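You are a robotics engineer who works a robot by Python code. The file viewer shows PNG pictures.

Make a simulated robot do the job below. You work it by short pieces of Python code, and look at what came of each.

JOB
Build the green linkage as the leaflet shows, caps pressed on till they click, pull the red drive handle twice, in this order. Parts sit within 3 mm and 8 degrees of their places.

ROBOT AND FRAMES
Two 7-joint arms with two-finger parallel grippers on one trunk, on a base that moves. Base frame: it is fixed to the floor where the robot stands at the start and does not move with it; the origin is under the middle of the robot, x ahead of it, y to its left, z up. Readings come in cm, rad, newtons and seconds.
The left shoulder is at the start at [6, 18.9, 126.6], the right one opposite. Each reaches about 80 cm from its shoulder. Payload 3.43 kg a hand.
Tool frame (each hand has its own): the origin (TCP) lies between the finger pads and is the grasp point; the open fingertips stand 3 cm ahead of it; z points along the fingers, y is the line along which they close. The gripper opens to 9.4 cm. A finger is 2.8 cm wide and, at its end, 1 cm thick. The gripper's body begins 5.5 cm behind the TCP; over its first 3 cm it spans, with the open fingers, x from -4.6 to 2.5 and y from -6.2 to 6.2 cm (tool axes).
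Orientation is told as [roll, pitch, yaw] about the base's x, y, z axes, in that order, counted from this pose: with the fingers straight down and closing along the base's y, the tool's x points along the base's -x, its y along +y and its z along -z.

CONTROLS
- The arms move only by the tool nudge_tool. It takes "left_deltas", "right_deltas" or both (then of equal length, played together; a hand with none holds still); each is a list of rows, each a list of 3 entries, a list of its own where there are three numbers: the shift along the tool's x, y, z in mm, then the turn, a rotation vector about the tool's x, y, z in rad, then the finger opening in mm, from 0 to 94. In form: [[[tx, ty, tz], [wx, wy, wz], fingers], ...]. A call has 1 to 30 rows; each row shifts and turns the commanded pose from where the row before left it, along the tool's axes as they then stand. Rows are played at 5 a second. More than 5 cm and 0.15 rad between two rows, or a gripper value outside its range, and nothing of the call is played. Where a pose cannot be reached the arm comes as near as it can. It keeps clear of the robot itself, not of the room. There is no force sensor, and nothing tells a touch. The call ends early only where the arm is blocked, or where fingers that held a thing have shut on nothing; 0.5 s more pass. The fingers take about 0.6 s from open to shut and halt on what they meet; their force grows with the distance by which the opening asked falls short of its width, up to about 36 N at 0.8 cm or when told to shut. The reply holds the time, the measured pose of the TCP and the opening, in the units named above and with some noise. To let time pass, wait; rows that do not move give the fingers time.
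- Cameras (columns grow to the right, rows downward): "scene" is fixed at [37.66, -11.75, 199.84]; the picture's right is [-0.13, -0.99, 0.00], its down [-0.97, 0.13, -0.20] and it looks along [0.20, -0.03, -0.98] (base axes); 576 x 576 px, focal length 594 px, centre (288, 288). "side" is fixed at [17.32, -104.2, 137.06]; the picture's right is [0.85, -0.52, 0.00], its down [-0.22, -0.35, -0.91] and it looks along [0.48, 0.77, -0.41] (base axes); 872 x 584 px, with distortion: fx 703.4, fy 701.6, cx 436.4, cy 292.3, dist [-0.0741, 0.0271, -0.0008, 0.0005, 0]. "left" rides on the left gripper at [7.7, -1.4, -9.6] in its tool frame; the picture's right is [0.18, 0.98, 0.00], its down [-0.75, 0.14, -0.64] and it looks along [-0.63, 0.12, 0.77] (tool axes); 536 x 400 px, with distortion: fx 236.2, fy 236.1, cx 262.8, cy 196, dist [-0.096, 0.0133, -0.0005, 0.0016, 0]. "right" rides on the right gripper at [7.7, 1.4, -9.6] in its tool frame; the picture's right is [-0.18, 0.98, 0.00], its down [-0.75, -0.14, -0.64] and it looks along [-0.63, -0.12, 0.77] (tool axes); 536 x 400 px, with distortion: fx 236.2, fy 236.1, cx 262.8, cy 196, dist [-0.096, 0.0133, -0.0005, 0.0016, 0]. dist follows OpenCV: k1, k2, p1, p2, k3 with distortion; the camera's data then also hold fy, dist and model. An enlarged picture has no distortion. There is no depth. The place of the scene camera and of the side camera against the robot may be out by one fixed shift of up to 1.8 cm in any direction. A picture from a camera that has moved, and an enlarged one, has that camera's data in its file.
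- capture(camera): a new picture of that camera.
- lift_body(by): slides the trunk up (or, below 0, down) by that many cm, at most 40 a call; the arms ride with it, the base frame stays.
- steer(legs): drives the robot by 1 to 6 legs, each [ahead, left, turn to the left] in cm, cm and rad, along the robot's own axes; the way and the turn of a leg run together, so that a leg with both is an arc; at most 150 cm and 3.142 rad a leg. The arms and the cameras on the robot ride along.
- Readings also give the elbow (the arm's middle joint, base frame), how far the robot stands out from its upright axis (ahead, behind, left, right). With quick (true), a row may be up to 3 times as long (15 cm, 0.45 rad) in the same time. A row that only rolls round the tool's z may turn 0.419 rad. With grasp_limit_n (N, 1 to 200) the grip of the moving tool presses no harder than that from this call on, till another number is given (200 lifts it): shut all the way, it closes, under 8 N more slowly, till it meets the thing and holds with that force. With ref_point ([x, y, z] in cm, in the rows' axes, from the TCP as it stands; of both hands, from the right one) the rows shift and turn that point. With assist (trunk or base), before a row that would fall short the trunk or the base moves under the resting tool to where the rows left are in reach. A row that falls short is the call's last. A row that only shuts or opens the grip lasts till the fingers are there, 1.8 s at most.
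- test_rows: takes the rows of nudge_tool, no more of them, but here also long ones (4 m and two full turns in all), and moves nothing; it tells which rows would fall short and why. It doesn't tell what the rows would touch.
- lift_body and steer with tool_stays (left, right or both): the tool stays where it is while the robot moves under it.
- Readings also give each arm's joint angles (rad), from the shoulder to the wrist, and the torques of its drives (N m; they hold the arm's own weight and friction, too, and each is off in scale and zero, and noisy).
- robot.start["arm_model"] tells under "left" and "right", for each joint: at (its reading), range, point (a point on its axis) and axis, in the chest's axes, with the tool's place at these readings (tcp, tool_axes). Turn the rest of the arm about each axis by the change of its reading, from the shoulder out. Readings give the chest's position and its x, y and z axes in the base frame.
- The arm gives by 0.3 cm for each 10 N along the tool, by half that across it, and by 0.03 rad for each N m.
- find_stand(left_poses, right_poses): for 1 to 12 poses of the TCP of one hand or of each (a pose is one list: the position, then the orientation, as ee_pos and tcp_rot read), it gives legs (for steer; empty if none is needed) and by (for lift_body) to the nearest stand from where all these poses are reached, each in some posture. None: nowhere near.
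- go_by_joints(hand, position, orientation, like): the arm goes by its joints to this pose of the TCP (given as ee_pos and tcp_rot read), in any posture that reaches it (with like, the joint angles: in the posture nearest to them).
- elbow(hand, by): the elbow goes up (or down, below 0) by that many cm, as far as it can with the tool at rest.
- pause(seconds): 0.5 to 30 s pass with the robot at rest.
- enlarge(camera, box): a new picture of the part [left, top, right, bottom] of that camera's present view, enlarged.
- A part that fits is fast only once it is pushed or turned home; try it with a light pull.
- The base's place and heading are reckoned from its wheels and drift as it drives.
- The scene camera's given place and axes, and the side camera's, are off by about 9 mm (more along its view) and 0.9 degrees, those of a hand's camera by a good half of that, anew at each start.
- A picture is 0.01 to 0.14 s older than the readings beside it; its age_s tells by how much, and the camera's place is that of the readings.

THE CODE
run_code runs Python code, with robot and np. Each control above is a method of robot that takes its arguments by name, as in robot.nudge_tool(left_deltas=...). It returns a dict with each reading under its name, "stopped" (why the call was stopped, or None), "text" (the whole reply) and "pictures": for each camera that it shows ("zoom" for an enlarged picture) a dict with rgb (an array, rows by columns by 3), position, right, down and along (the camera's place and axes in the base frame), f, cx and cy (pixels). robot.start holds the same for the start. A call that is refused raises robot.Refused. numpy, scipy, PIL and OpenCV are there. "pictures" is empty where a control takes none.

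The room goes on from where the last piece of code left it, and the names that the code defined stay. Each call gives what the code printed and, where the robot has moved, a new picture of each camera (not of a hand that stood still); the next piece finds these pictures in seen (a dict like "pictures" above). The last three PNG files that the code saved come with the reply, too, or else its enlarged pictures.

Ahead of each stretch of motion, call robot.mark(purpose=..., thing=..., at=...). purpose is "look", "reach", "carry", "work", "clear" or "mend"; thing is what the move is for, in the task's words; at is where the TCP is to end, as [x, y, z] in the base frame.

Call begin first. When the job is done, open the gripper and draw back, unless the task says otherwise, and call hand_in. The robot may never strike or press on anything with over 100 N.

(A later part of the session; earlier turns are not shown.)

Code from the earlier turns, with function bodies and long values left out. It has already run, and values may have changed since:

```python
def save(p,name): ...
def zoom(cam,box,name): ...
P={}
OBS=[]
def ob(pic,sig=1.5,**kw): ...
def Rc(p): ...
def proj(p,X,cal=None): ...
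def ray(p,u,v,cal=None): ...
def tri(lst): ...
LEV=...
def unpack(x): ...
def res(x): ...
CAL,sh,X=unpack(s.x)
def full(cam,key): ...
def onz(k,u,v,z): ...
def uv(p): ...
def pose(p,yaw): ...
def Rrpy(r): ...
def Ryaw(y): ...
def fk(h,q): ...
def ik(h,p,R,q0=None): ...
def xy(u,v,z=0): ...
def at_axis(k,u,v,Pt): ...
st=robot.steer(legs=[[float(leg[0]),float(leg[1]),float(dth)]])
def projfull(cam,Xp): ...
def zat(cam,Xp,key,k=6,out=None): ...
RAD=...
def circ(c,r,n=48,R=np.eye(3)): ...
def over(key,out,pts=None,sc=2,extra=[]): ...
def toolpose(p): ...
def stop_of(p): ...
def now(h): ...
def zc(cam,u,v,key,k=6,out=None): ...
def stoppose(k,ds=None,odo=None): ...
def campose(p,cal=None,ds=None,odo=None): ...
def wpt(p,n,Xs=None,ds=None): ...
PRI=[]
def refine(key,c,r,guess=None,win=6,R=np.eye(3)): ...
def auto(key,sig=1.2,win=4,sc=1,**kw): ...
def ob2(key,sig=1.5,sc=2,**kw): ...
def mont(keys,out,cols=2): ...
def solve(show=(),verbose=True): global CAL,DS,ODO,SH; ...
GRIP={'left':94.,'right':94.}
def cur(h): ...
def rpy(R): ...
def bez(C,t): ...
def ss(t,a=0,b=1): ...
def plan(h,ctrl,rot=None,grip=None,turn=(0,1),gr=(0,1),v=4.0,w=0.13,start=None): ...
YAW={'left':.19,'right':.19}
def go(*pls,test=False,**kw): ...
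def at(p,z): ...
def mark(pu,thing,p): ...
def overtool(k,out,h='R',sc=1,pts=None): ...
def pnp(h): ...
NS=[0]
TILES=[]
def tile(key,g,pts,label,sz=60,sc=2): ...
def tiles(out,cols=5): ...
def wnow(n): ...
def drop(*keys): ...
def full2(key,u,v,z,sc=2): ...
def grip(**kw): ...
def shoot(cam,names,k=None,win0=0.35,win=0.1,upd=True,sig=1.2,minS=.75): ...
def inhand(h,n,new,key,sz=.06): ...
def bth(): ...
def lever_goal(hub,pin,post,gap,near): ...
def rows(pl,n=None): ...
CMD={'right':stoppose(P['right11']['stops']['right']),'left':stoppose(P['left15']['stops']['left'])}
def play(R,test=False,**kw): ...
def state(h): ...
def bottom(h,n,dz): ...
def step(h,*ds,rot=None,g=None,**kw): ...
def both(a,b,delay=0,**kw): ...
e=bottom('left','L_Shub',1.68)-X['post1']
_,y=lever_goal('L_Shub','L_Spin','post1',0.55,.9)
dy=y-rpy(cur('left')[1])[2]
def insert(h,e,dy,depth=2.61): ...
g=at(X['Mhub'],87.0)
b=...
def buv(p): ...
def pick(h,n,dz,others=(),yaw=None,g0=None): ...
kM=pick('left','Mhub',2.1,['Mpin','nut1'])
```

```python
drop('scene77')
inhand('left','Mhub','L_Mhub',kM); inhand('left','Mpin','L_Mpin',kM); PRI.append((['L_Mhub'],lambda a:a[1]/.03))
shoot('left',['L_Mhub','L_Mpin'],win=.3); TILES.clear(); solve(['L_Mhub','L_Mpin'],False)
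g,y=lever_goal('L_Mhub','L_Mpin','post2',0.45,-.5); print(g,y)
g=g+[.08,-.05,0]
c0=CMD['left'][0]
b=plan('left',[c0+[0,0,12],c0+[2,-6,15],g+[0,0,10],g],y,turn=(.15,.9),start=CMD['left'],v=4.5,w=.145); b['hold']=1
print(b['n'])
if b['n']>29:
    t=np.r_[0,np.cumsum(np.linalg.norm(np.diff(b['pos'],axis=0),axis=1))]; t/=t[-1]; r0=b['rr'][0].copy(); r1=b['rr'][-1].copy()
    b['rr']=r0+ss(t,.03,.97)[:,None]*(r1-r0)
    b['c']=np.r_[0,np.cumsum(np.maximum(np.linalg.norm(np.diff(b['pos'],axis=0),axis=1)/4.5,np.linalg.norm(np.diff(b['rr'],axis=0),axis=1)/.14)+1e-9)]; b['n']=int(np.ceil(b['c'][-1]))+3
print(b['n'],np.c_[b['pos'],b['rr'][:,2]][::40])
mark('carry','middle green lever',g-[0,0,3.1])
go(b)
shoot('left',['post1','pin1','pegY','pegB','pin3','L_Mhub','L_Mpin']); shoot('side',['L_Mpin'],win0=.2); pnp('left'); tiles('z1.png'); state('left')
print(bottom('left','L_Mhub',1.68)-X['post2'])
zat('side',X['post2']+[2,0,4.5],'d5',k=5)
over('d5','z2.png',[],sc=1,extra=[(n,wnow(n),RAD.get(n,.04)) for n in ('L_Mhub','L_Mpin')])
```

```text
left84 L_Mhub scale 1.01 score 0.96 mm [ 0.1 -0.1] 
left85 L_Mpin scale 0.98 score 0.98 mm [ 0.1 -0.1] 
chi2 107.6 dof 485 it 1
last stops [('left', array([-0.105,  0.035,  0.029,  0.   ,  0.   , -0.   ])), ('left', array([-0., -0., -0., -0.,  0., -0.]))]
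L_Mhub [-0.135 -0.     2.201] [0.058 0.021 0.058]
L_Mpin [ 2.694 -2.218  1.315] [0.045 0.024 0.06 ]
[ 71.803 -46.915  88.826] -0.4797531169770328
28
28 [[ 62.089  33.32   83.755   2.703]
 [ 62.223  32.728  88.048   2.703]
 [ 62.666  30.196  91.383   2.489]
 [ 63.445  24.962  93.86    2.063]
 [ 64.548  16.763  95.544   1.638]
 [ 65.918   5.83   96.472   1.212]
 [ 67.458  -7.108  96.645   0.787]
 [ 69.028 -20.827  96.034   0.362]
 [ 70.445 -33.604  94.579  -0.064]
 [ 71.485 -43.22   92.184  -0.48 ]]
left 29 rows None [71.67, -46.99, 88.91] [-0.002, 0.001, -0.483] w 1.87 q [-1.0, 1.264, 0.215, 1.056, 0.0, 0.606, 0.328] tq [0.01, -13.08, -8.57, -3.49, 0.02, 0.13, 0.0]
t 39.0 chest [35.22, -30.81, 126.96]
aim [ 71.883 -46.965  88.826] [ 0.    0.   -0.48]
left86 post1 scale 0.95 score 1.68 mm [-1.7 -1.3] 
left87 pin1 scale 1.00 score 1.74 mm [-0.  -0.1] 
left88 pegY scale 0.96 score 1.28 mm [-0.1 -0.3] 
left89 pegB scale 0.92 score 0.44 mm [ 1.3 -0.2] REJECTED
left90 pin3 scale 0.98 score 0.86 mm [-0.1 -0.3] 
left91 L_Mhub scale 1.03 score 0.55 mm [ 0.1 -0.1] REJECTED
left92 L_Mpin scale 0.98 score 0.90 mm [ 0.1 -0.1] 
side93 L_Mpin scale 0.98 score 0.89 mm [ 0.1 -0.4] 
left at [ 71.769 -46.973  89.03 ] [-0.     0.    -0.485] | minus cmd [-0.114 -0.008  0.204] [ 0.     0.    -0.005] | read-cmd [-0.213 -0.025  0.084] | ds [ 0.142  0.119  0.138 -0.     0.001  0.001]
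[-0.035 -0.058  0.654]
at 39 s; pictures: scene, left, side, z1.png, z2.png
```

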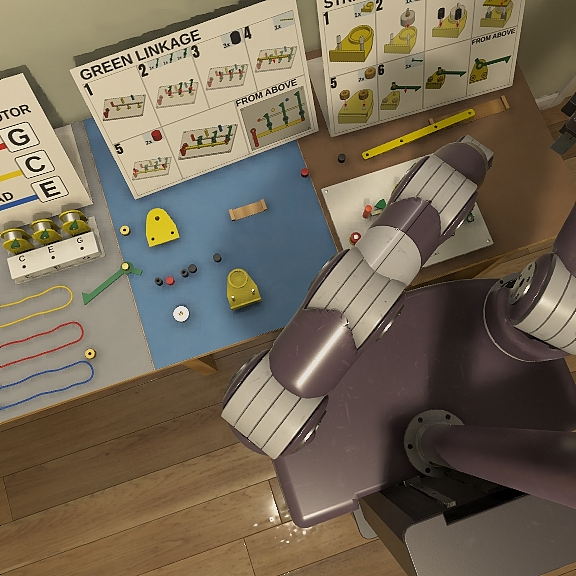

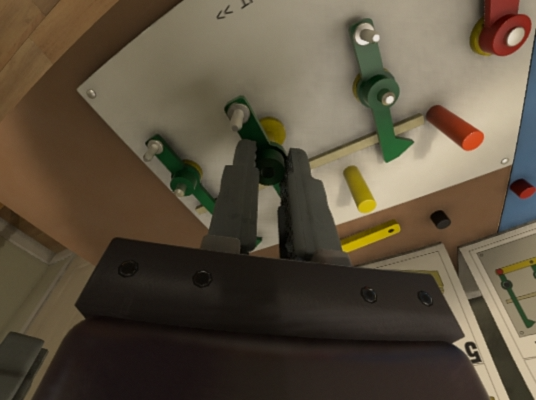

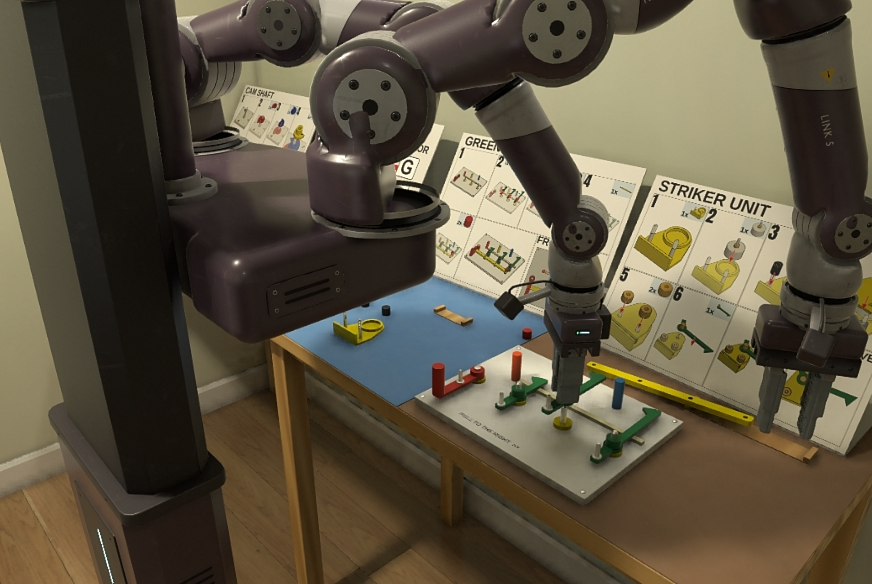

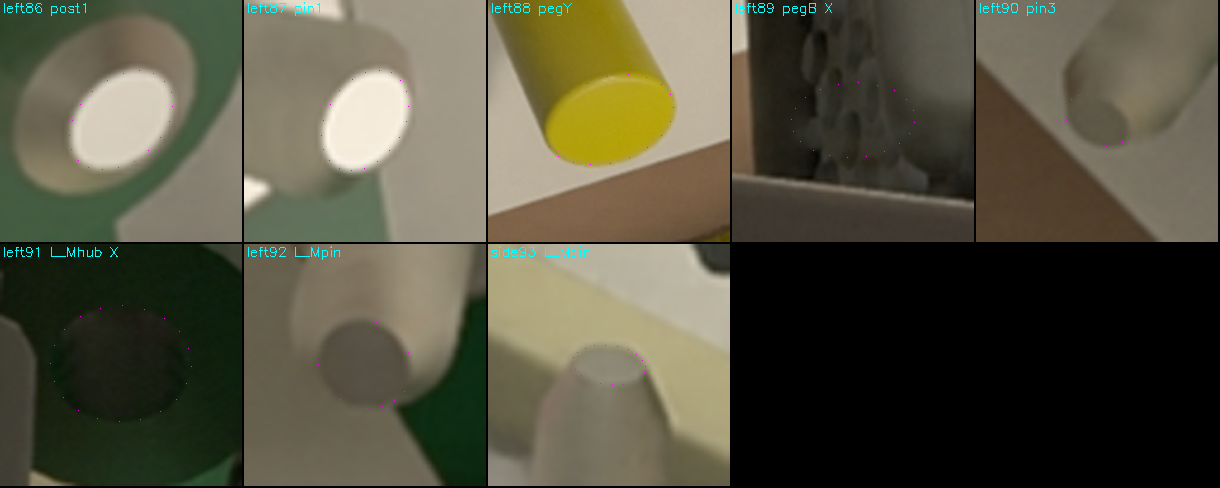

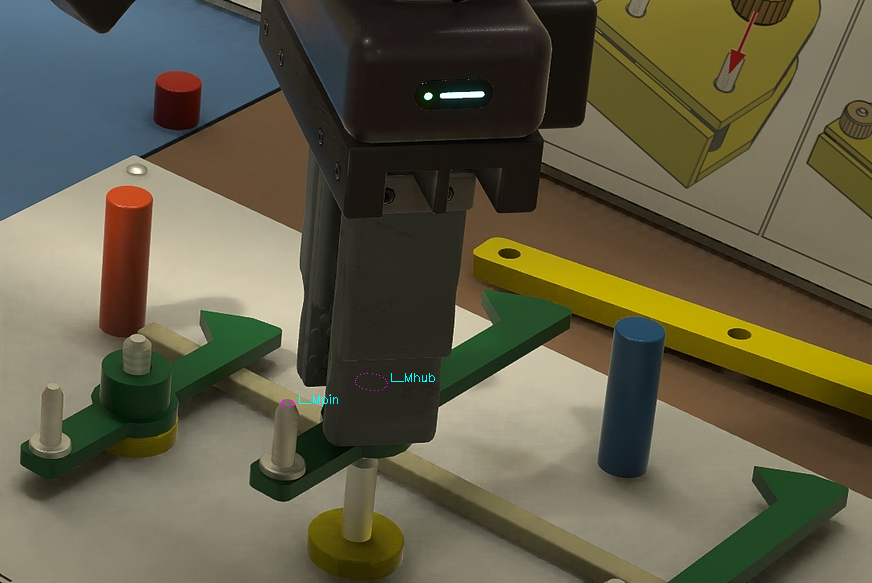

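```python
shoot('left',['pegR','dpiv','h0','blk1','red1'],win0=.1); TILES.clear()
solve(['L_Mhub','L_Mpin'],False); state('left')
e=bottom('left','L_Mhub',1.68)-X['post2']; print(e)
_,y=lever_goal('L_Mhub','L_Mpin','post2',0.55,-.5); dy=y-rpy(cur('left')[1])[2]; print(dy)
if np.hypot(*e[:2])<.22:
    insert('left',e,dy)
    shoot('left',['post1','pin1','pegR','pin3']); shoot('side',['L_Mpin'],win0=.15); pnp('left'); TILES.clear(); state('left')
    print(bottom('left','L_Mhub',1.68)-X['disc2'],buv(wnow('L_Mpin')))
    zat('left',X['post2'],'t1',k=3,out='z1.png')
```

```text
left94 pegR scale 0.98 score 1.32 mm [-0.1  0. ] 
left95 dpiv scale 0.96 score 1.47 mm [ 0.4 -0.3] 
left96 h0 scale 0.96 score 1.62 mm [0.  0.3] 
left97 blk1 scale 1.00 score 1.13 mm [-0.1  0.1] 
left98 red1 scale 0.98 score 1.22 mm [-0.4  0.1] 
chi2 112.0 dof 507 it 1
last stops [('left', array([ 0.,  0.,  0., -0., -0., -0.])), ('left', array([ 0.138,  0.106,  0.116, -0.   ,  0.001,  0.001]))]
L_Mhub [-0.131 -0.     2.202] [0.057 0.021 0.058]
L_Mpin [ 2.705 -2.211  1.3  ] [0.032 0.018 0.041]
left at [ 71.765 -46.985  89.007] [-0.     0.    -0.485] | minus cmd [-0.118 -0.02   0.181] [ 0.     0.    -0.005] | read-cmd [-0.213 -0.025  0.084] | ds [ 0.138  0.106  0.116 -0.     0.001  0.001]
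[-0.03  -0.058  0.643]
0.0077273065331900925
left 8 rows None [71.84, -47.14, 85.7] [-0.001, 0.002, -0.474] w 1.87 q [-0.998, 1.37, 0.201, 0.97, 0.0, 0.599, 0.337] tq [-0.48, -12.86, -8.41, -3.48, 0.1, 0.03, -0.01]
t 41.1 chest [35.23, -30.81, 126.96]
left99 post1 scale 0.94 score 1.52 mm [-1.6  0.2] 
left100 pin1 scale 0.98 score 1.61 mm [-0.1 -0.1] 
left101 pegR scale 0.98 score 1.21 mm [0. 0.] 
left102 pin3 scale 0.98 score 0.76 mm [ 0.4 -0.3] 
side103 L_Mpin scale 0.98 score 0.70 mm [-0.2 -0.1] REJECTED
left at [ 71.78  -46.927  85.717] [ 0.002  0.002 -0.476] | minus cmd [-0.132 -0.02   0.145] [ 0.002  0.001 -0.004] | read-cmd [-0.073 -0.233  0.127] | ds [-0.012  0.114  0.067 -0.001  0.001 -0.   ]
[-0.015  0.01  -0.022] [-3.612 -7.989 -0.057]
at 41 s; pictures: scene, left, side, z1.png
```

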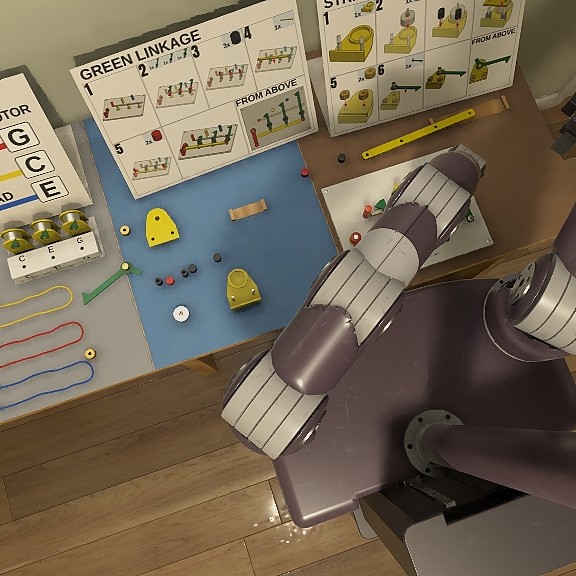

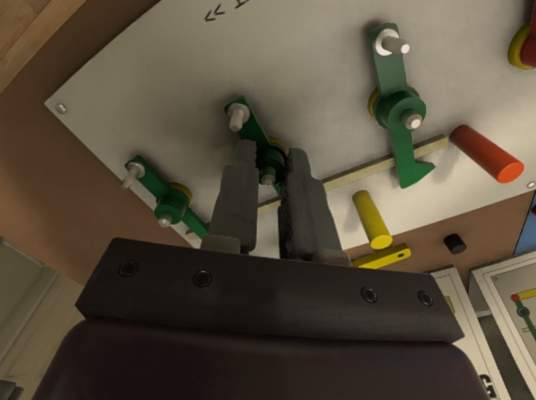

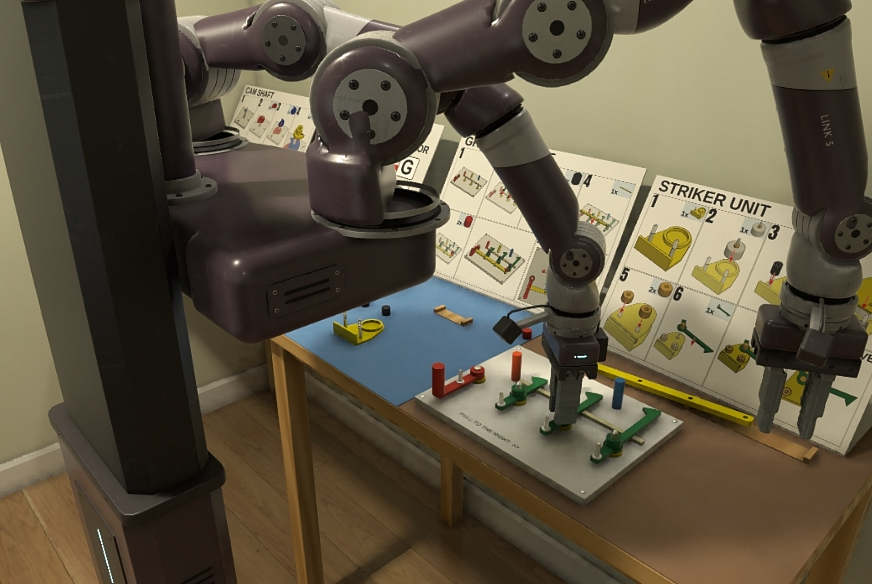

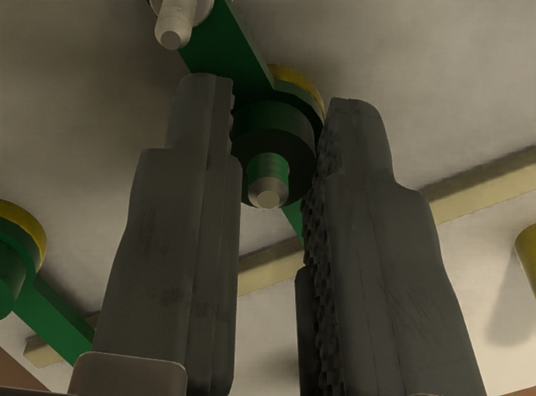

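```python
X['pin2']=wnow('L_Mpin').copy(); RAD['pin2']=.165
mark('clear','middle green lever',CMD['left'][0])
grip(left=30)
def hop(h,g,yaw,grip=None,up0=11,up1=9,**kw):
    b=plan(h,[CMD[h][0]+[0,0,up0],g+[0,0,up1],g],yaw,grip,turn=kw.pop('turn',(.2,.9)),gr=(.3,.6),start=CMD[h],v=4.5,w=.14,**kw); b['hold']=1; return b
g=at(X['blk2'],86.3)
mark('reach','black cap',X['blk2']+[0,0,1.83])
b=hop('left',g,0.8,up0=12,up1=10); print(b['pos'][::40])
go(b)
shoot('left',['blk2','blk3','sp2','st1','st2']); state('left')
shoot('scene',['pin2'],win0=.2); shoot('side',['pin2'],win0=.2); tiles('z1.png')
solve(['blk2'],False); print(buv(X['pin2']))
```

```text
left 1 rows None [71.87, -47.15, 85.67] [0.001, 0.003, -0.474] w 2.97 q [-0.998, 1.375, 0.197, 0.963, 0.0, 0.606, 0.335] tq [-0.09, -12.97, -8.38, -3.45, 0.04, 0.01, -0.01]
t 41.6 chest [35.22, -30.81, 126.96]
[[ 71.913 -46.907  85.573]
 [ 71.837 -45.66   88.786]
 [ 71.631 -42.275  91.227]
 [ 71.329 -37.289  92.922]
 [ 70.961 -31.239  93.899]
 [ 70.562 -24.658  94.186]
 [ 70.163 -18.085  93.81 ]
 [ 69.796 -12.054  92.798]
 [ 69.496  -7.102  91.178]
 [ 69.293  -3.764  88.978]]
left 16 rows None [69.24, -2.62, 86.34] [0.002, 0.003, 0.798] w 2.97 q [0.068, 0.96, 0.518, 1.66, 0.075, 0.007, 0.469] tq [-0.46, -10.3, -5.51, -1.09, 0.06, 0.0, -0.05]
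t 44.9 chest [35.21, -30.6, 126.89]
aim [69.221 -2.577 86.3  ] [0.  0.  0.8]
left104 blk2 scale 1.00 score 1.16 mm [-1.  -1.9] 
left105 blk3 scale 1.12 score 0.46 mm [ 1.1 -1.1] REJECTED
left106 sp2 scale 0.92 score 1.20 mm [ 0.4 -0.1] 
left107 st1 scale 1.01 score 0.88 mm [ 0.1 -0.3] 
st2 out of view
left at [69.211 -2.608 86.342] [0.004 0.004 0.796] | minus cmd [-0.01  -0.031  0.042] [-0.     0.006 -0.004] | read-cmd [ 0.019 -0.043  0.04 ] | ds [ 0.038  0.219  0.029  0.     0.    -0.001]
scene108 pin2 scale 0.98 score 1.10 mm [0.1 0. ] 
side109 pin2 scale 0.97 score 0.96 mm [-0.1  0.3] 
chi2 115.7 dof 522 it 1
last stops [('left', array([-0.013,  0.095,  0.06 , -0.001,  0.   ,  0.   ])), ('left', array([ 0.037,  0.188,  0.033,  0.   ,  0.   , -0.001]))]
blk2 [69.227 -2.6   81.561] [0.052 0.051 0.063]
[-3.619 -7.995 -0.08 ]
at 45 s; pictures: scene, left, side, z1.png
```

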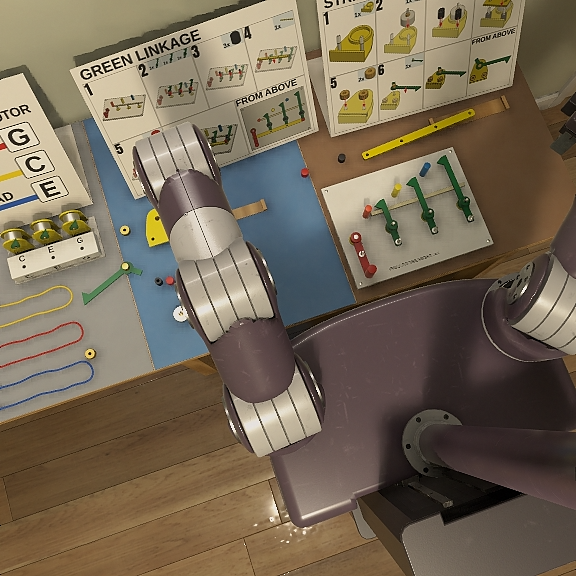

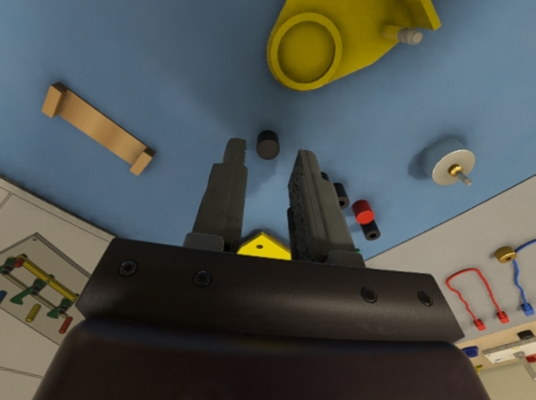

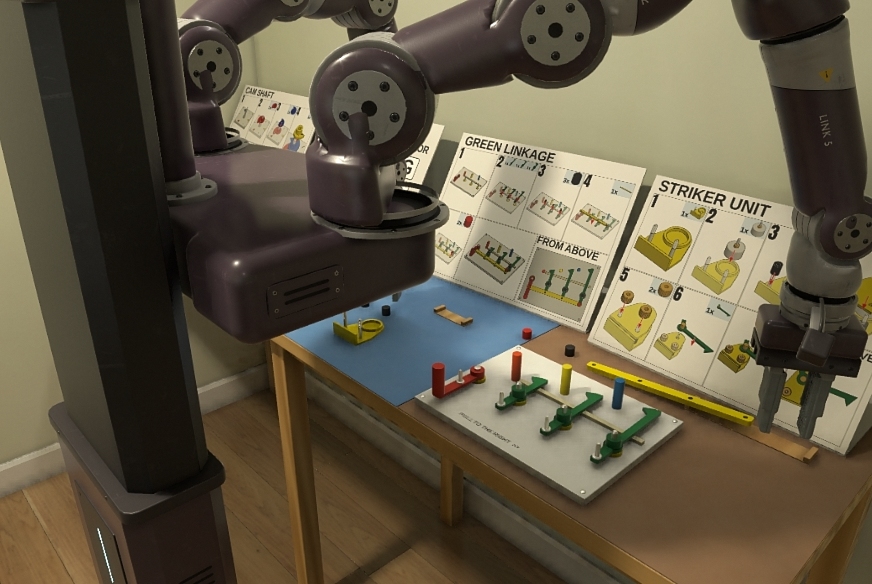

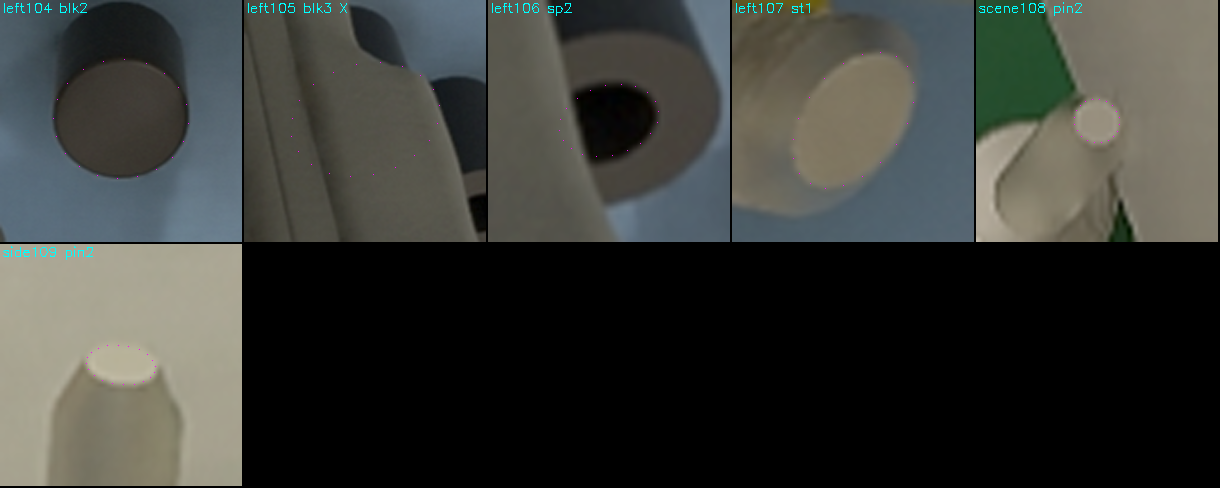

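```python
drop('left106')
kC=pick('left','blk2',1.85,['red2','st1','mot'])
def held_cap(h,n,kC):
    new=h[0].upper()+'_'+n; inhand(h,n,new,kC); PRI.append(([new],lambda a:a[1]/.03))
    shoot(h,[new],minS=.5); solve([new],False); return new
def cap_goal(n,post,y,gap=.4): return X[post]+[0,0,gap]-Ryaw(y)@(X[n]+[0,0,1.52])
if GRIP['left']==0 and 1.3<st['left_gripper_width']<1.7:
    cap=held_cap('left','blk2',kC)
    g=cap_goal(cap,'post2',.8)+[.1,0,-.1]
    mark('carry','black cap',g)
    go(hop('left',g,.8,up0=14,up1=7))
    shoot('left',['post1','pin1','pin2','pegB','dpin','handle',cap],minS=.7); shoot('side',[cap],win0=.2,minS=.6); pnp('left'); state('left')
    print(bottom('left',cap,1.52)-X['post2'])
    zat('side',X['post2']+[0,0,4.5],'d6',k=5)
    over('d6','z2.png',[],sc=1,extra=[(n,wnow(n),RAD.get(n,.04)) for n in (cap,'L_som','L_sim','L_sip','L_sop')])
tiles('z1.png')
```

```text
left 5 rows None [69.28, -2.6, 83.29] [-0.002, -0.003, 0.798] w 2.97 q [0.068, 0.963, 0.686, 1.471, 0.108, 0.016, 0.436] tq [-0.37, -9.67, -5.81, -1.01, 0.01, 0.13, 0.0]
t 46.5 chest [35.25, -30.54, 126.55]
aim [69.227 -2.6   83.411] [0.  0.  0.8]
left110 blk2 scale 1.00 score 1.10 mm [ 0.2 -1.6] 
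left111 red2 scale 1.01 score 1.30 mm [0.1 0.2] 
left112 st1 scale 1.01 score 0.87 mm [ 0.1 -0.2] 
left113 mot scale 0.96 score 0.76 mm [-0.1  0.3] 
left at [69.243 -2.666 83.431] [-0.002 -0.     0.798] | minus cmd [-0.012 -0.128  0.065] [-0.001  0.004 -0.005] | read-cmd [ 0.025 -0.063 -0.076] | ds [ 0.096  0.129  0.048 -0.001 -0.     0.001]
in tool [-0.035  0.062  1.87 ]
left 1 rows None [69.33, -2.59, 83.35] [-0.002, -0.002, 0.798] w 1.5 q [0.068, 0.967, 0.677, 1.478, 0.101, 0.016, 0.443] tq [-0.12, -9.82, -5.71, -0.98, -0.01, 0.01, -0.01]
t 47.0 chest [35.27, -30.53, 126.55]
left114 L_blk2 scale 0.97 score 0.75 mm [-0.4 -0.3] 
chi2 117.6 dof 531 it 1
last stops [('left', array([ 0.085,  0.109,  0.046, -0.   , -0.   ,  0.   ])), ('left', array([ 0.,  0.,  0.,  0.,  0., -0.]))]
L_blk2 [-0.005  0.008  1.866] [0.057 0.021 0.058]
left 16 rows None [71.85, -47.22, 88.22] [0.0, -0.002, 0.798] w 1.5 q [-1.0, 1.283, 0.209, 1.033, -0.003, 0.614, 1.614] tq [-0.23, -12.76, -8.46, -3.8, 0.02, 0.01, 0.0]
t 50.6 chest [35.32, -30.83, 126.61]
aim [ 72.008 -47.018  88.16 ] [0.  0.  0.8]
left115 post1 scale 0.93 score 1.06 mm [ 0.6 -1.7] 
left116 pin1 scale 0.97 score 0.63 mm [ 0.1 -0.1] REJECTED
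left117 pin2 scale 1.01 score 1.09 mm [ 0.1 -0.4] 
left118 pegB scale 0.97 score 1.06 mm [ 0.  -0.2] 
left119 dpin scale 0.98 score 0.93 mm [0.  0.3] 
left120 handle scale 1.00 score 1.10 mm [0.1 0.1] 
left121 L_blk2 scale 1.01 score 0.73 mm [-0.1 -0.2] 
side122 L_blk2 scale 0.95 score 1.08 mm [ 0.1 -0.7] 
left at [ 71.935 -47.13   88.266] [-0.001  0.     0.798] | minus cmd [-0.073 -0.111  0.106] [-0.    -0.    -0.002] | read-cmd [-0.158 -0.202  0.06 ] | ds [ 0.129  0.12   0.111 -0.003 -0.     0.001]
[ 0.028 -0.113  0.406]
at 51 s; pictures: scene, left, side, z2.png, z1.png
```

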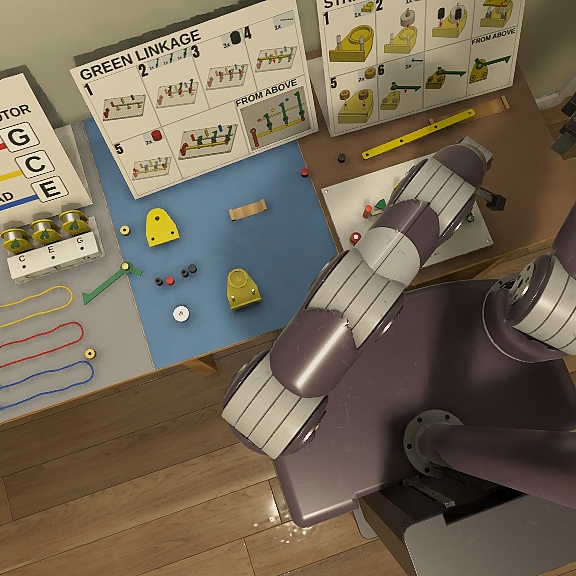

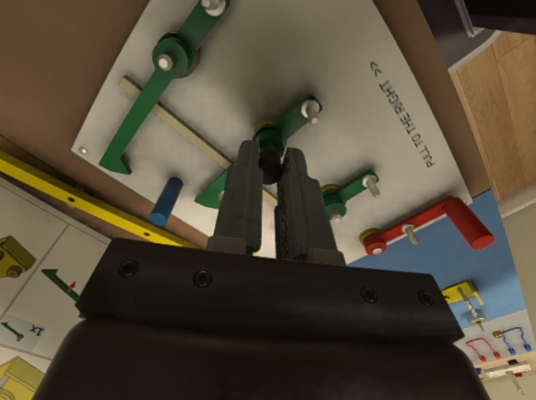

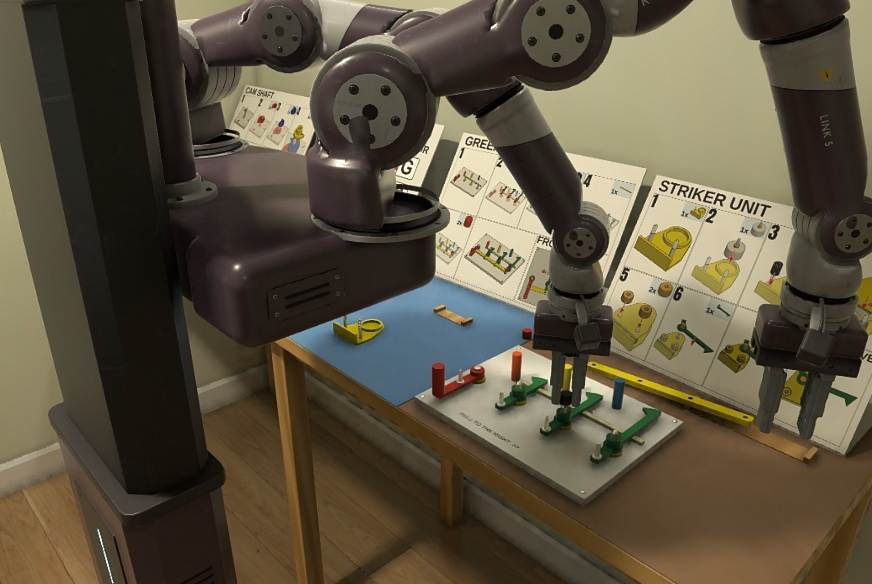

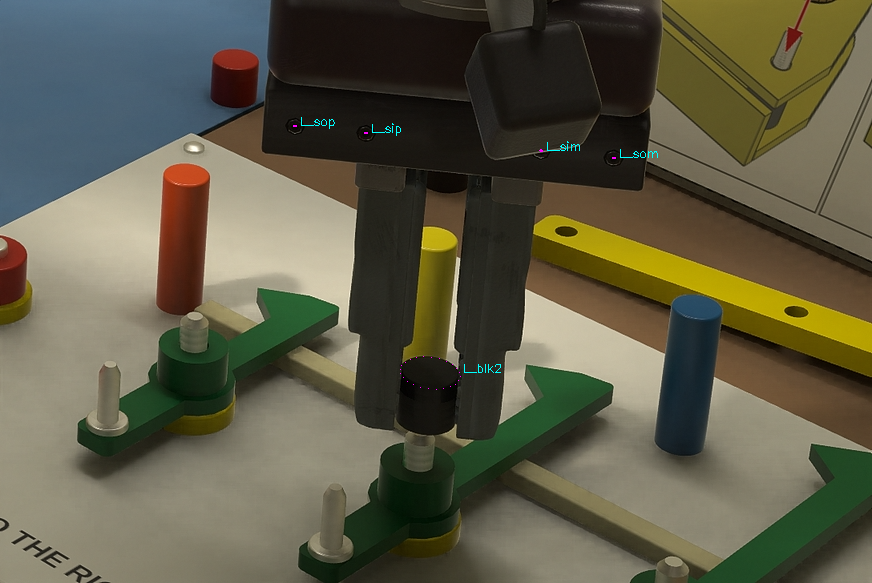

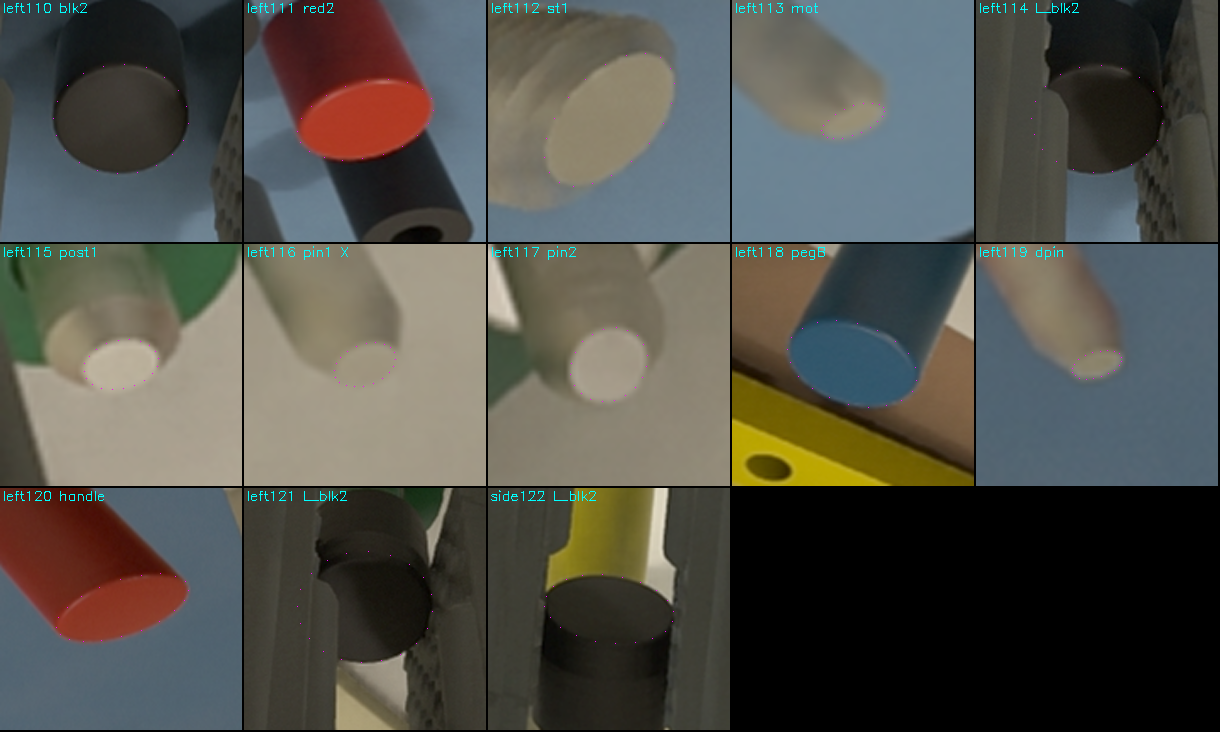

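```python
ob('d6',L_sop=(295,126),L_sip=(365,133),L_som=(613,157))
shoot('left',['post3','dpiv'],win0=.1); TILES.clear()
solve([cap],False); e=bottom('left',cap,1.52)-X['post2']; print(e)
TQ0={}
def tare(h): TQ0[h]=np.array(st[h+'_joint torques']); TQ0[h+'o']=cur(h)[0]-CMD[h][0]
def force(h):
    q=np.array(st[h+'_joint angles']); f=lambda q:(lambda a:a[0]+a[1]@[0,0,2.5])(fk(h,q))
    J=np.array([(f(q+1e-5*np.eye(7)[i])-f(q))/1e-5 for i in range(7)])/100
    w=1/np.array([.4,.4,.35,.25,.1,.1,.1]); F=np.linalg.lstsq(J*w[:,None],-(np.array(st[h+'_joint torques'])-TQ0[h])*w,rcond=None)[0]
    print('force on hand (chest axes) N',F.round(1)); return F
def look(h,feats,capn,post,out=None):
    n0=len(OBS); import io,contextlib
    with contextlib.redirect_stdout(io.StringIO()): got=shoot(h,feats,minS=.7)
    TILES.clear(); print('feats',got,'deflection',cur(h)[0]-CMD[h][0]-TQ0[h+'o'],'rpy',rpy(cur(h)[1]),'cap bottom - pin top',bottom(h,capn,1.52)-X[post])
    n1=len(OBS); shoot(h,[capn],minS=.4); shoot('side',[capn],minS=.4); del OBS[n0:]; force(h)
    zat('side',X[post]+[0,0,1],'t1',out=out)
tare('left')
mark('work','black cap',cur('left')[0]-e-[0,0,.93])
step('left',[-e[0],-e[1],-e[2]*.35],[0,0,-e[2]*.45],[0,0,-e[2]*.2-.15],[0,0,-.25],[0,0,-.28],[0,0,-.25])
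FE=['post3','pegB','post1','handle','dpiv']
look('left',FE,cap,'post2','z2.png'); tiles('z1.png')
```

```text
left123 post3 scale 0.95 score 1.39 mm [-0.2  0.1] 
left124 dpiv scale 1.01 score 1.57 mm [-0.2 -0.1] 
chi2 123.5 dof 555 it 1
last stops [('left', array([ 0., -0.,  0., -0., -0.,  0.])), ('left', array([ 0.11 ,  0.112,  0.1  , -0.002, -0.001,  0.   ]))]
L_blk2 [ 0.031 -0.003  1.827] [0.046 0.016 0.045]
[ 0.002 -0.142  0.452]
left 6 rows None [71.9, -46.97, 86.91] [-0.002, -0.002, 0.798] w 1.5 q [-0.997, 1.318, 0.209, 1.009, -0.003, 0.604, 1.613] tq [0.28, -11.71, -7.33, -3.14, -0.01, -0.05, -0.03]
t 52.1 chest [35.3, -30.82, 126.61]
feats ['post3', 'pegB', 'post1', 'handle', 'dpiv'] deflection [-0.038  0.014  0.115] rpy [ 0.    -0.001  0.798] cap bottom - pin top [-0.038  0.018 -0.815]
left130 L_blk2 scale 0.94 score 0.76 mm [0.1 0.4] 
side131 L_blk2 scale 0.95 score 1.28 mm [ 0.1 -0.2] 
force on hand (chest axes) N [-0.6 -0.3  2.8]
at 52 s; pictures: scene, left, side, z2.png, z1.png
```

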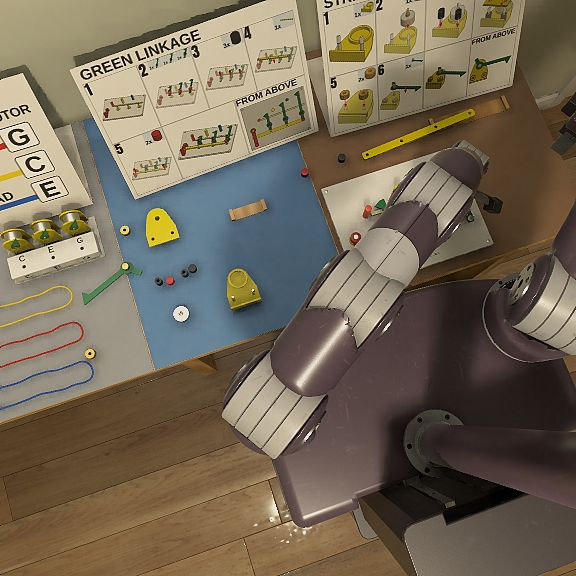

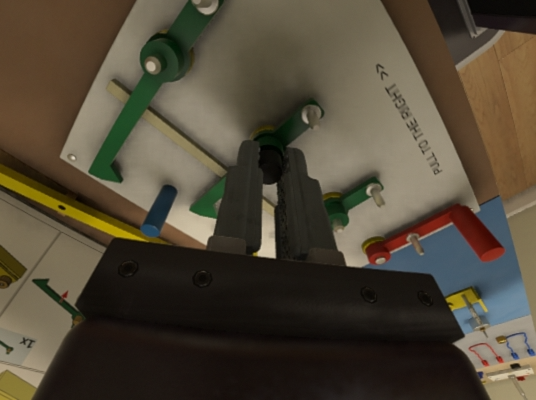

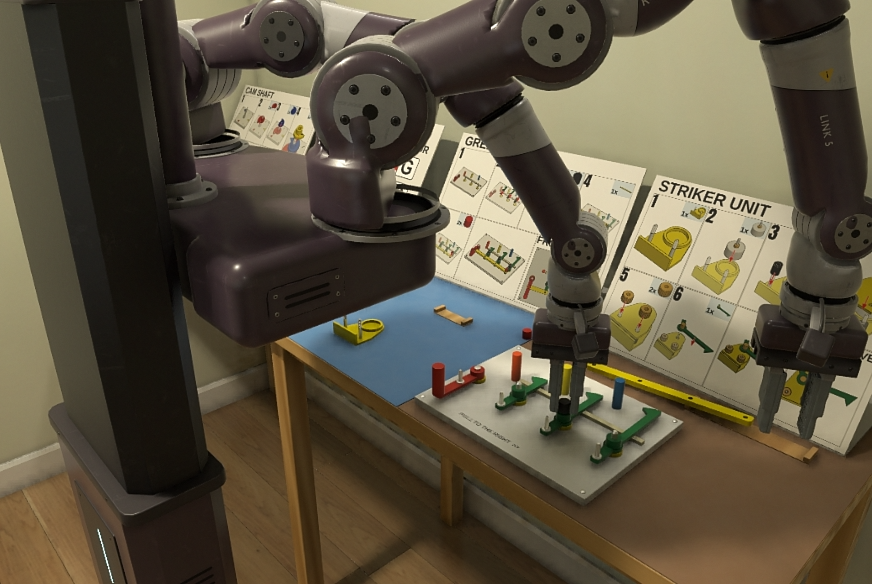

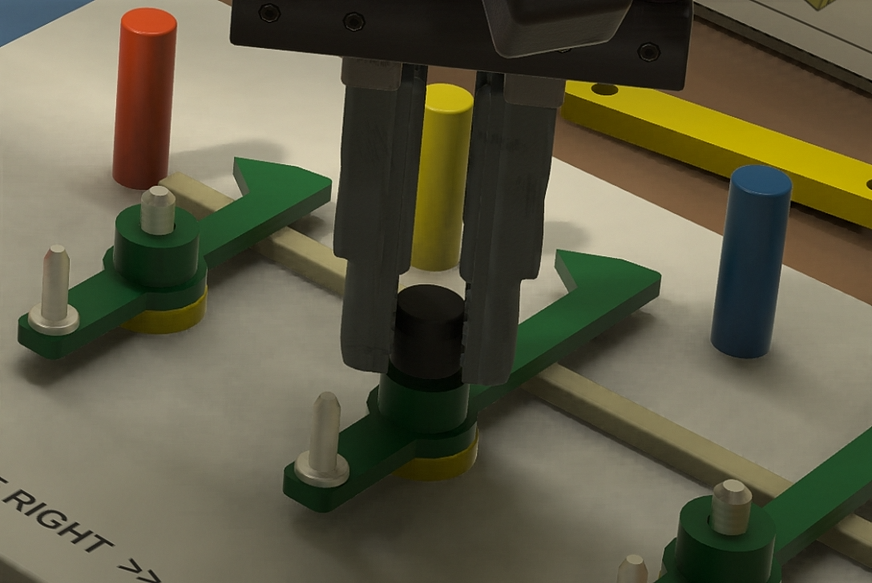

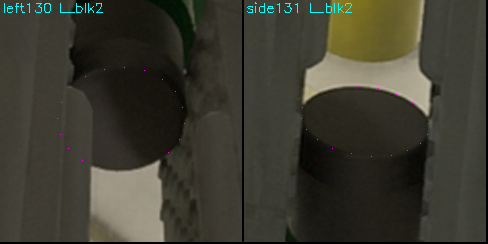

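```python
step('left',[0,0,-.25],[0,0,-.25],[0,0,-.2])
look('left',FE,cap,'post2','z2.png'); TILES.clear()
```

```text
left 3 rows None [71.84, -47.09, 86.74] [-0.002, -0.003, 0.798] w 1.5 q [-0.997, 1.333, 0.201, 0.991, -0.003, 0.613, 1.611] tq [0.1, -7.65, -4.55, -2.21, -0.02, -0.9, -0.02]
t 53.0 chest [34.86, -30.65, 126.57]
feats ['post3', 'pegB', 'post1', 'handle', 'dpiv'] deflection [-0.007 -0.024  0.68 ] rpy [-0.    -0.002  0.798] cap bottom - pin top [-0.004 -0.02  -0.95 ]
left137 L_blk2 scale 0.94 score 0.76 mm [0.2 0.3] 
side138 L_blk2 scale 0.95 score 1.28 mm [ 0.  -0.3] 
force on hand (chest axes) N [-2.4  2.7 14.8]
at 53 s; pictures: scene, side, z2.png
```

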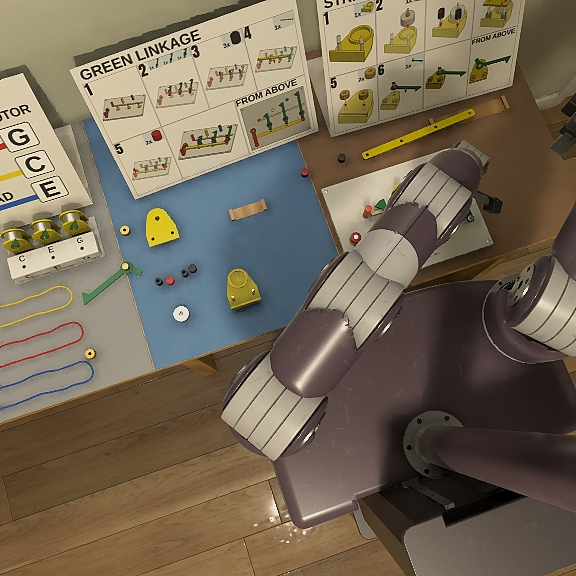

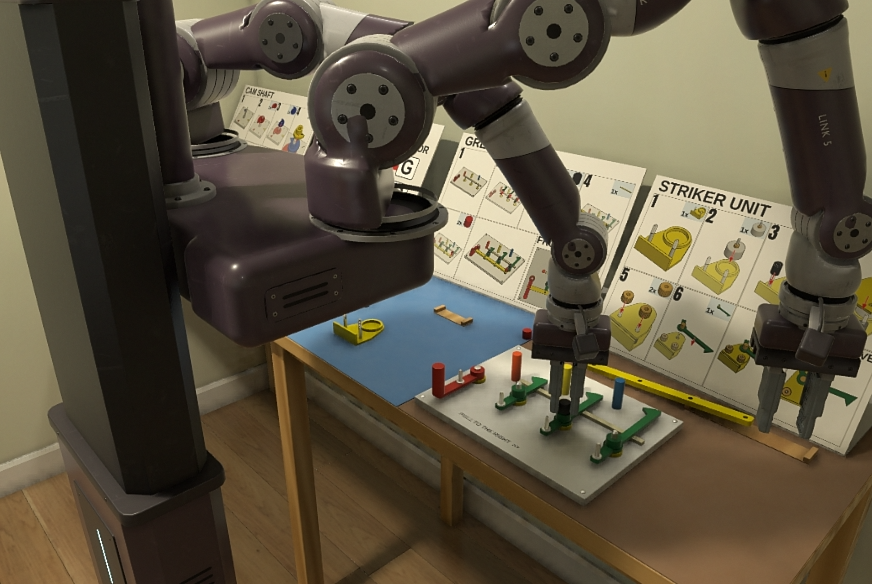

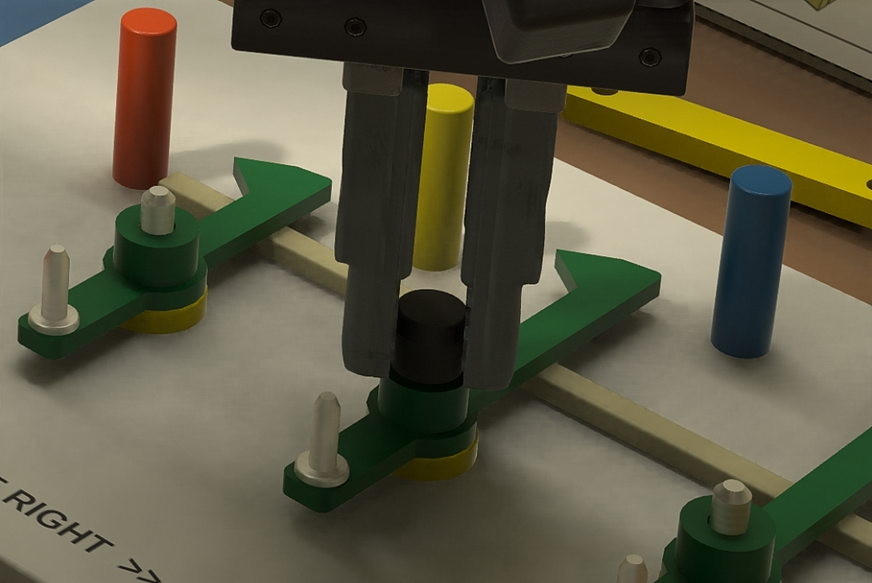

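```python
step('left',[0,0,.4],[0,0,.33],[0,0,.2])
look('left',FE,cap,'post2'); TILES.clear(); save(P['t1'],'z1.png')
```

```text
left 3 rows None [71.84, -47.08, 86.75] [-0.002, -0.002, 0.798] w 1.5 q [-0.998, 1.314, 0.213, 1.012, -0.003, 0.597, 1.614] tq [-0.28, -14.2, -8.74, -3.03, -0.03, 0.83, 0.03]
t 53.8 chest [35.28, -30.87, 126.44]
feats ['post3', 'pegB', 'post1', 'handle', 'dpiv'] deflection [-0.01  -0.019 -0.239] rpy [-0.    -0.002  0.798] cap bottom - pin top [-0.007 -0.016 -0.939]
left144 L_blk2 scale 0.94 score 0.79 mm [0.2 0.3] 
side145 L_blk2 scale 0.95 score 1.26 mm [ 0.  -0.3] 
force on hand (chest axes) N [ 1.9 -3.2 -5.8]
at 54 s; pictures: scene, side, z1.png
```

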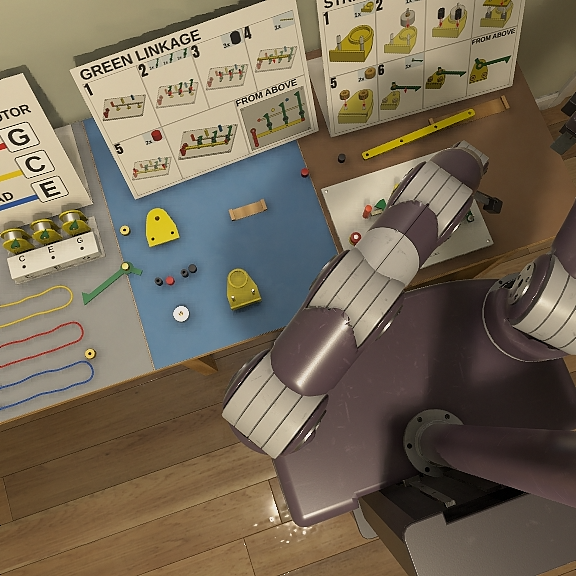

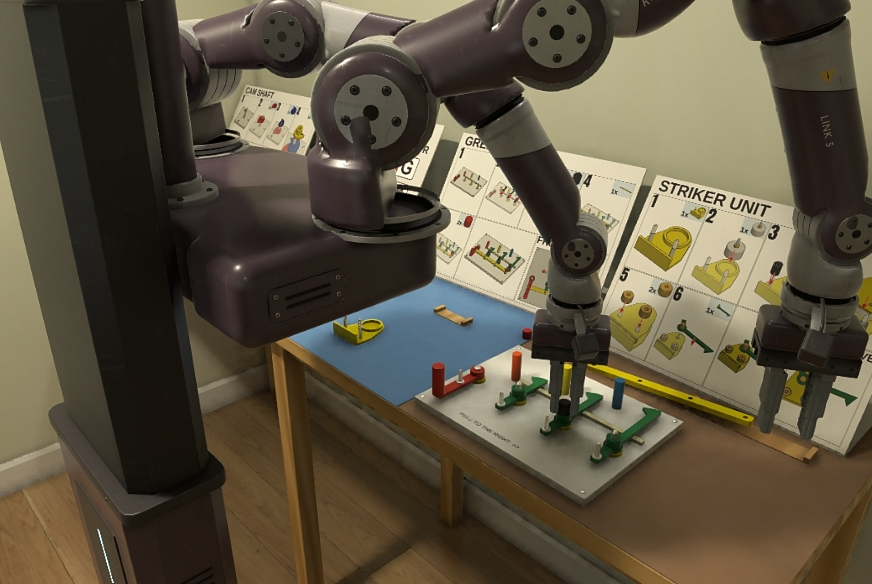

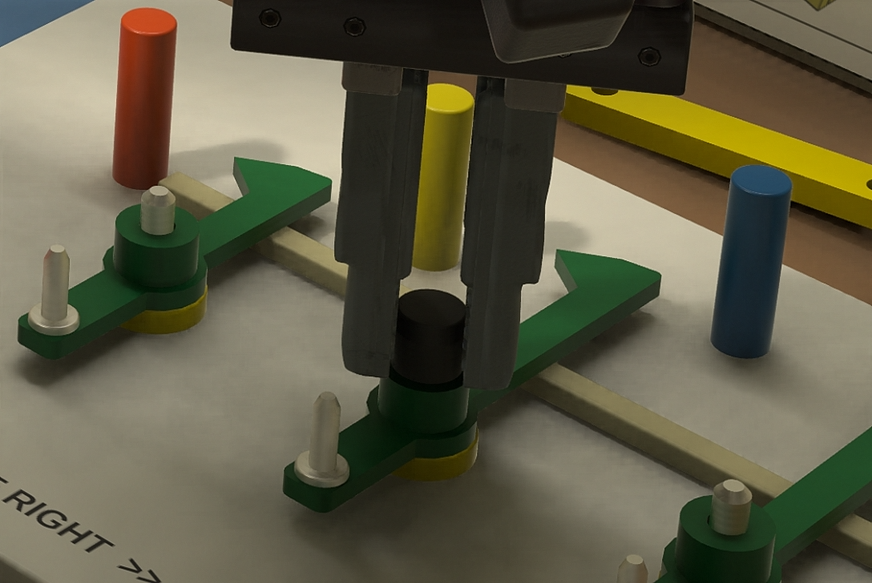

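```python
X['cap2']=wnow(cap).copy(); RAD['cap2']=.77
mark('clear','black cap',CMD['left'][0])
grip(left=28)
d=X['blk3']-X['sp2']; y=np.arctan2(d[1],d[0]); print(y,np.linalg.norm(d[:2]))
g=at(X['blk3'],86.5)
mark('reach','black cap',X['blk3']+[0,0,1.83])
go(hop('left',g,y,up0=11,up1=10,turn=(.12,.92)))
shoot('left',['blk3','sp2','red2','sp1','mot']); state('left')
shoot('side',['cap2'],win0=.2,minS=.6); shoot('scene',['cap2'],win0=.2,minS=.6); tiles('z1.png')
solve(['blk3'],False); print(buv(X['cap2']))
```

```text
left 1 rows None [71.77, -46.99, 87.07] [-0.002, -0.002, 0.798] w 2.79 q [-0.998, 1.309, 0.213, 1.016, -0.003, 0.599, 1.614] tq [0.11, -12.6, -8.52, -3.71, 0.06, 0.09, -0.06]
t 54.4 chest [35.21, -30.82, 126.53]
-1.1194486959522738 1.8747882847282085
left 20 rows None [67.53, 2.63, 86.55] [-0.003, -0.001, -1.121] w 2.79 q [0.237, 1.005, 0.401, 1.74, -0.536, -0.005, -1.011] tq [-0.2, -10.42, -5.64, -0.92, 0.08, 0.14, 0.02]
t 58.7 chest [35.18, -30.55, 126.58]
aim [67.659  2.662 86.5  ] [ 0.     0.    -1.119]
left146 blk3 scale 0.98 score 1.12 mm [-0.7  0.3] 
left147 sp2 scale 1.05 score 1.34 mm [ 0.3 -0.1] 
left148 red2 scale 1.00 score 1.18 mm [-0.2  0.2] 
left149 sp1 scale 1.05 score 1.61 mm [-0.   0.2] 
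left150 mot scale 0.92 score 1.74 mm [0.2 0.3] 
left at [67.531  2.599 86.655] [-0.002 -0.001 -1.124] | minus cmd [-0.128 -0.062  0.155] [-0.002  0.001 -0.005] | read-cmd [-0.129 -0.032  0.05 ] | ds [-0.003  0.07   0.068  0.    -0.    -0.001]
side151 cap2 scale 1.01 score 1.43 mm [ 0.  -0.1] 
scene152 cap2 scale 1.01 score 1.34 mm [-0.2 -0.2] 
chi2 125.2 dof 566 it 1
last stops [('left', array([ 0.111,  0.112,  0.097, -0.002, -0.001,  0.   ])), ('left', array([ 0.004,  0.062,  0.06 ,  0.   , -0.   , -0.   ]))]
blk3 [67.654  2.644 81.535] [0.049 0.049 0.058]
[ 0.002 -7.993  0.58 ]
at 59 s; pictures: scene, left, side, z1.png
```

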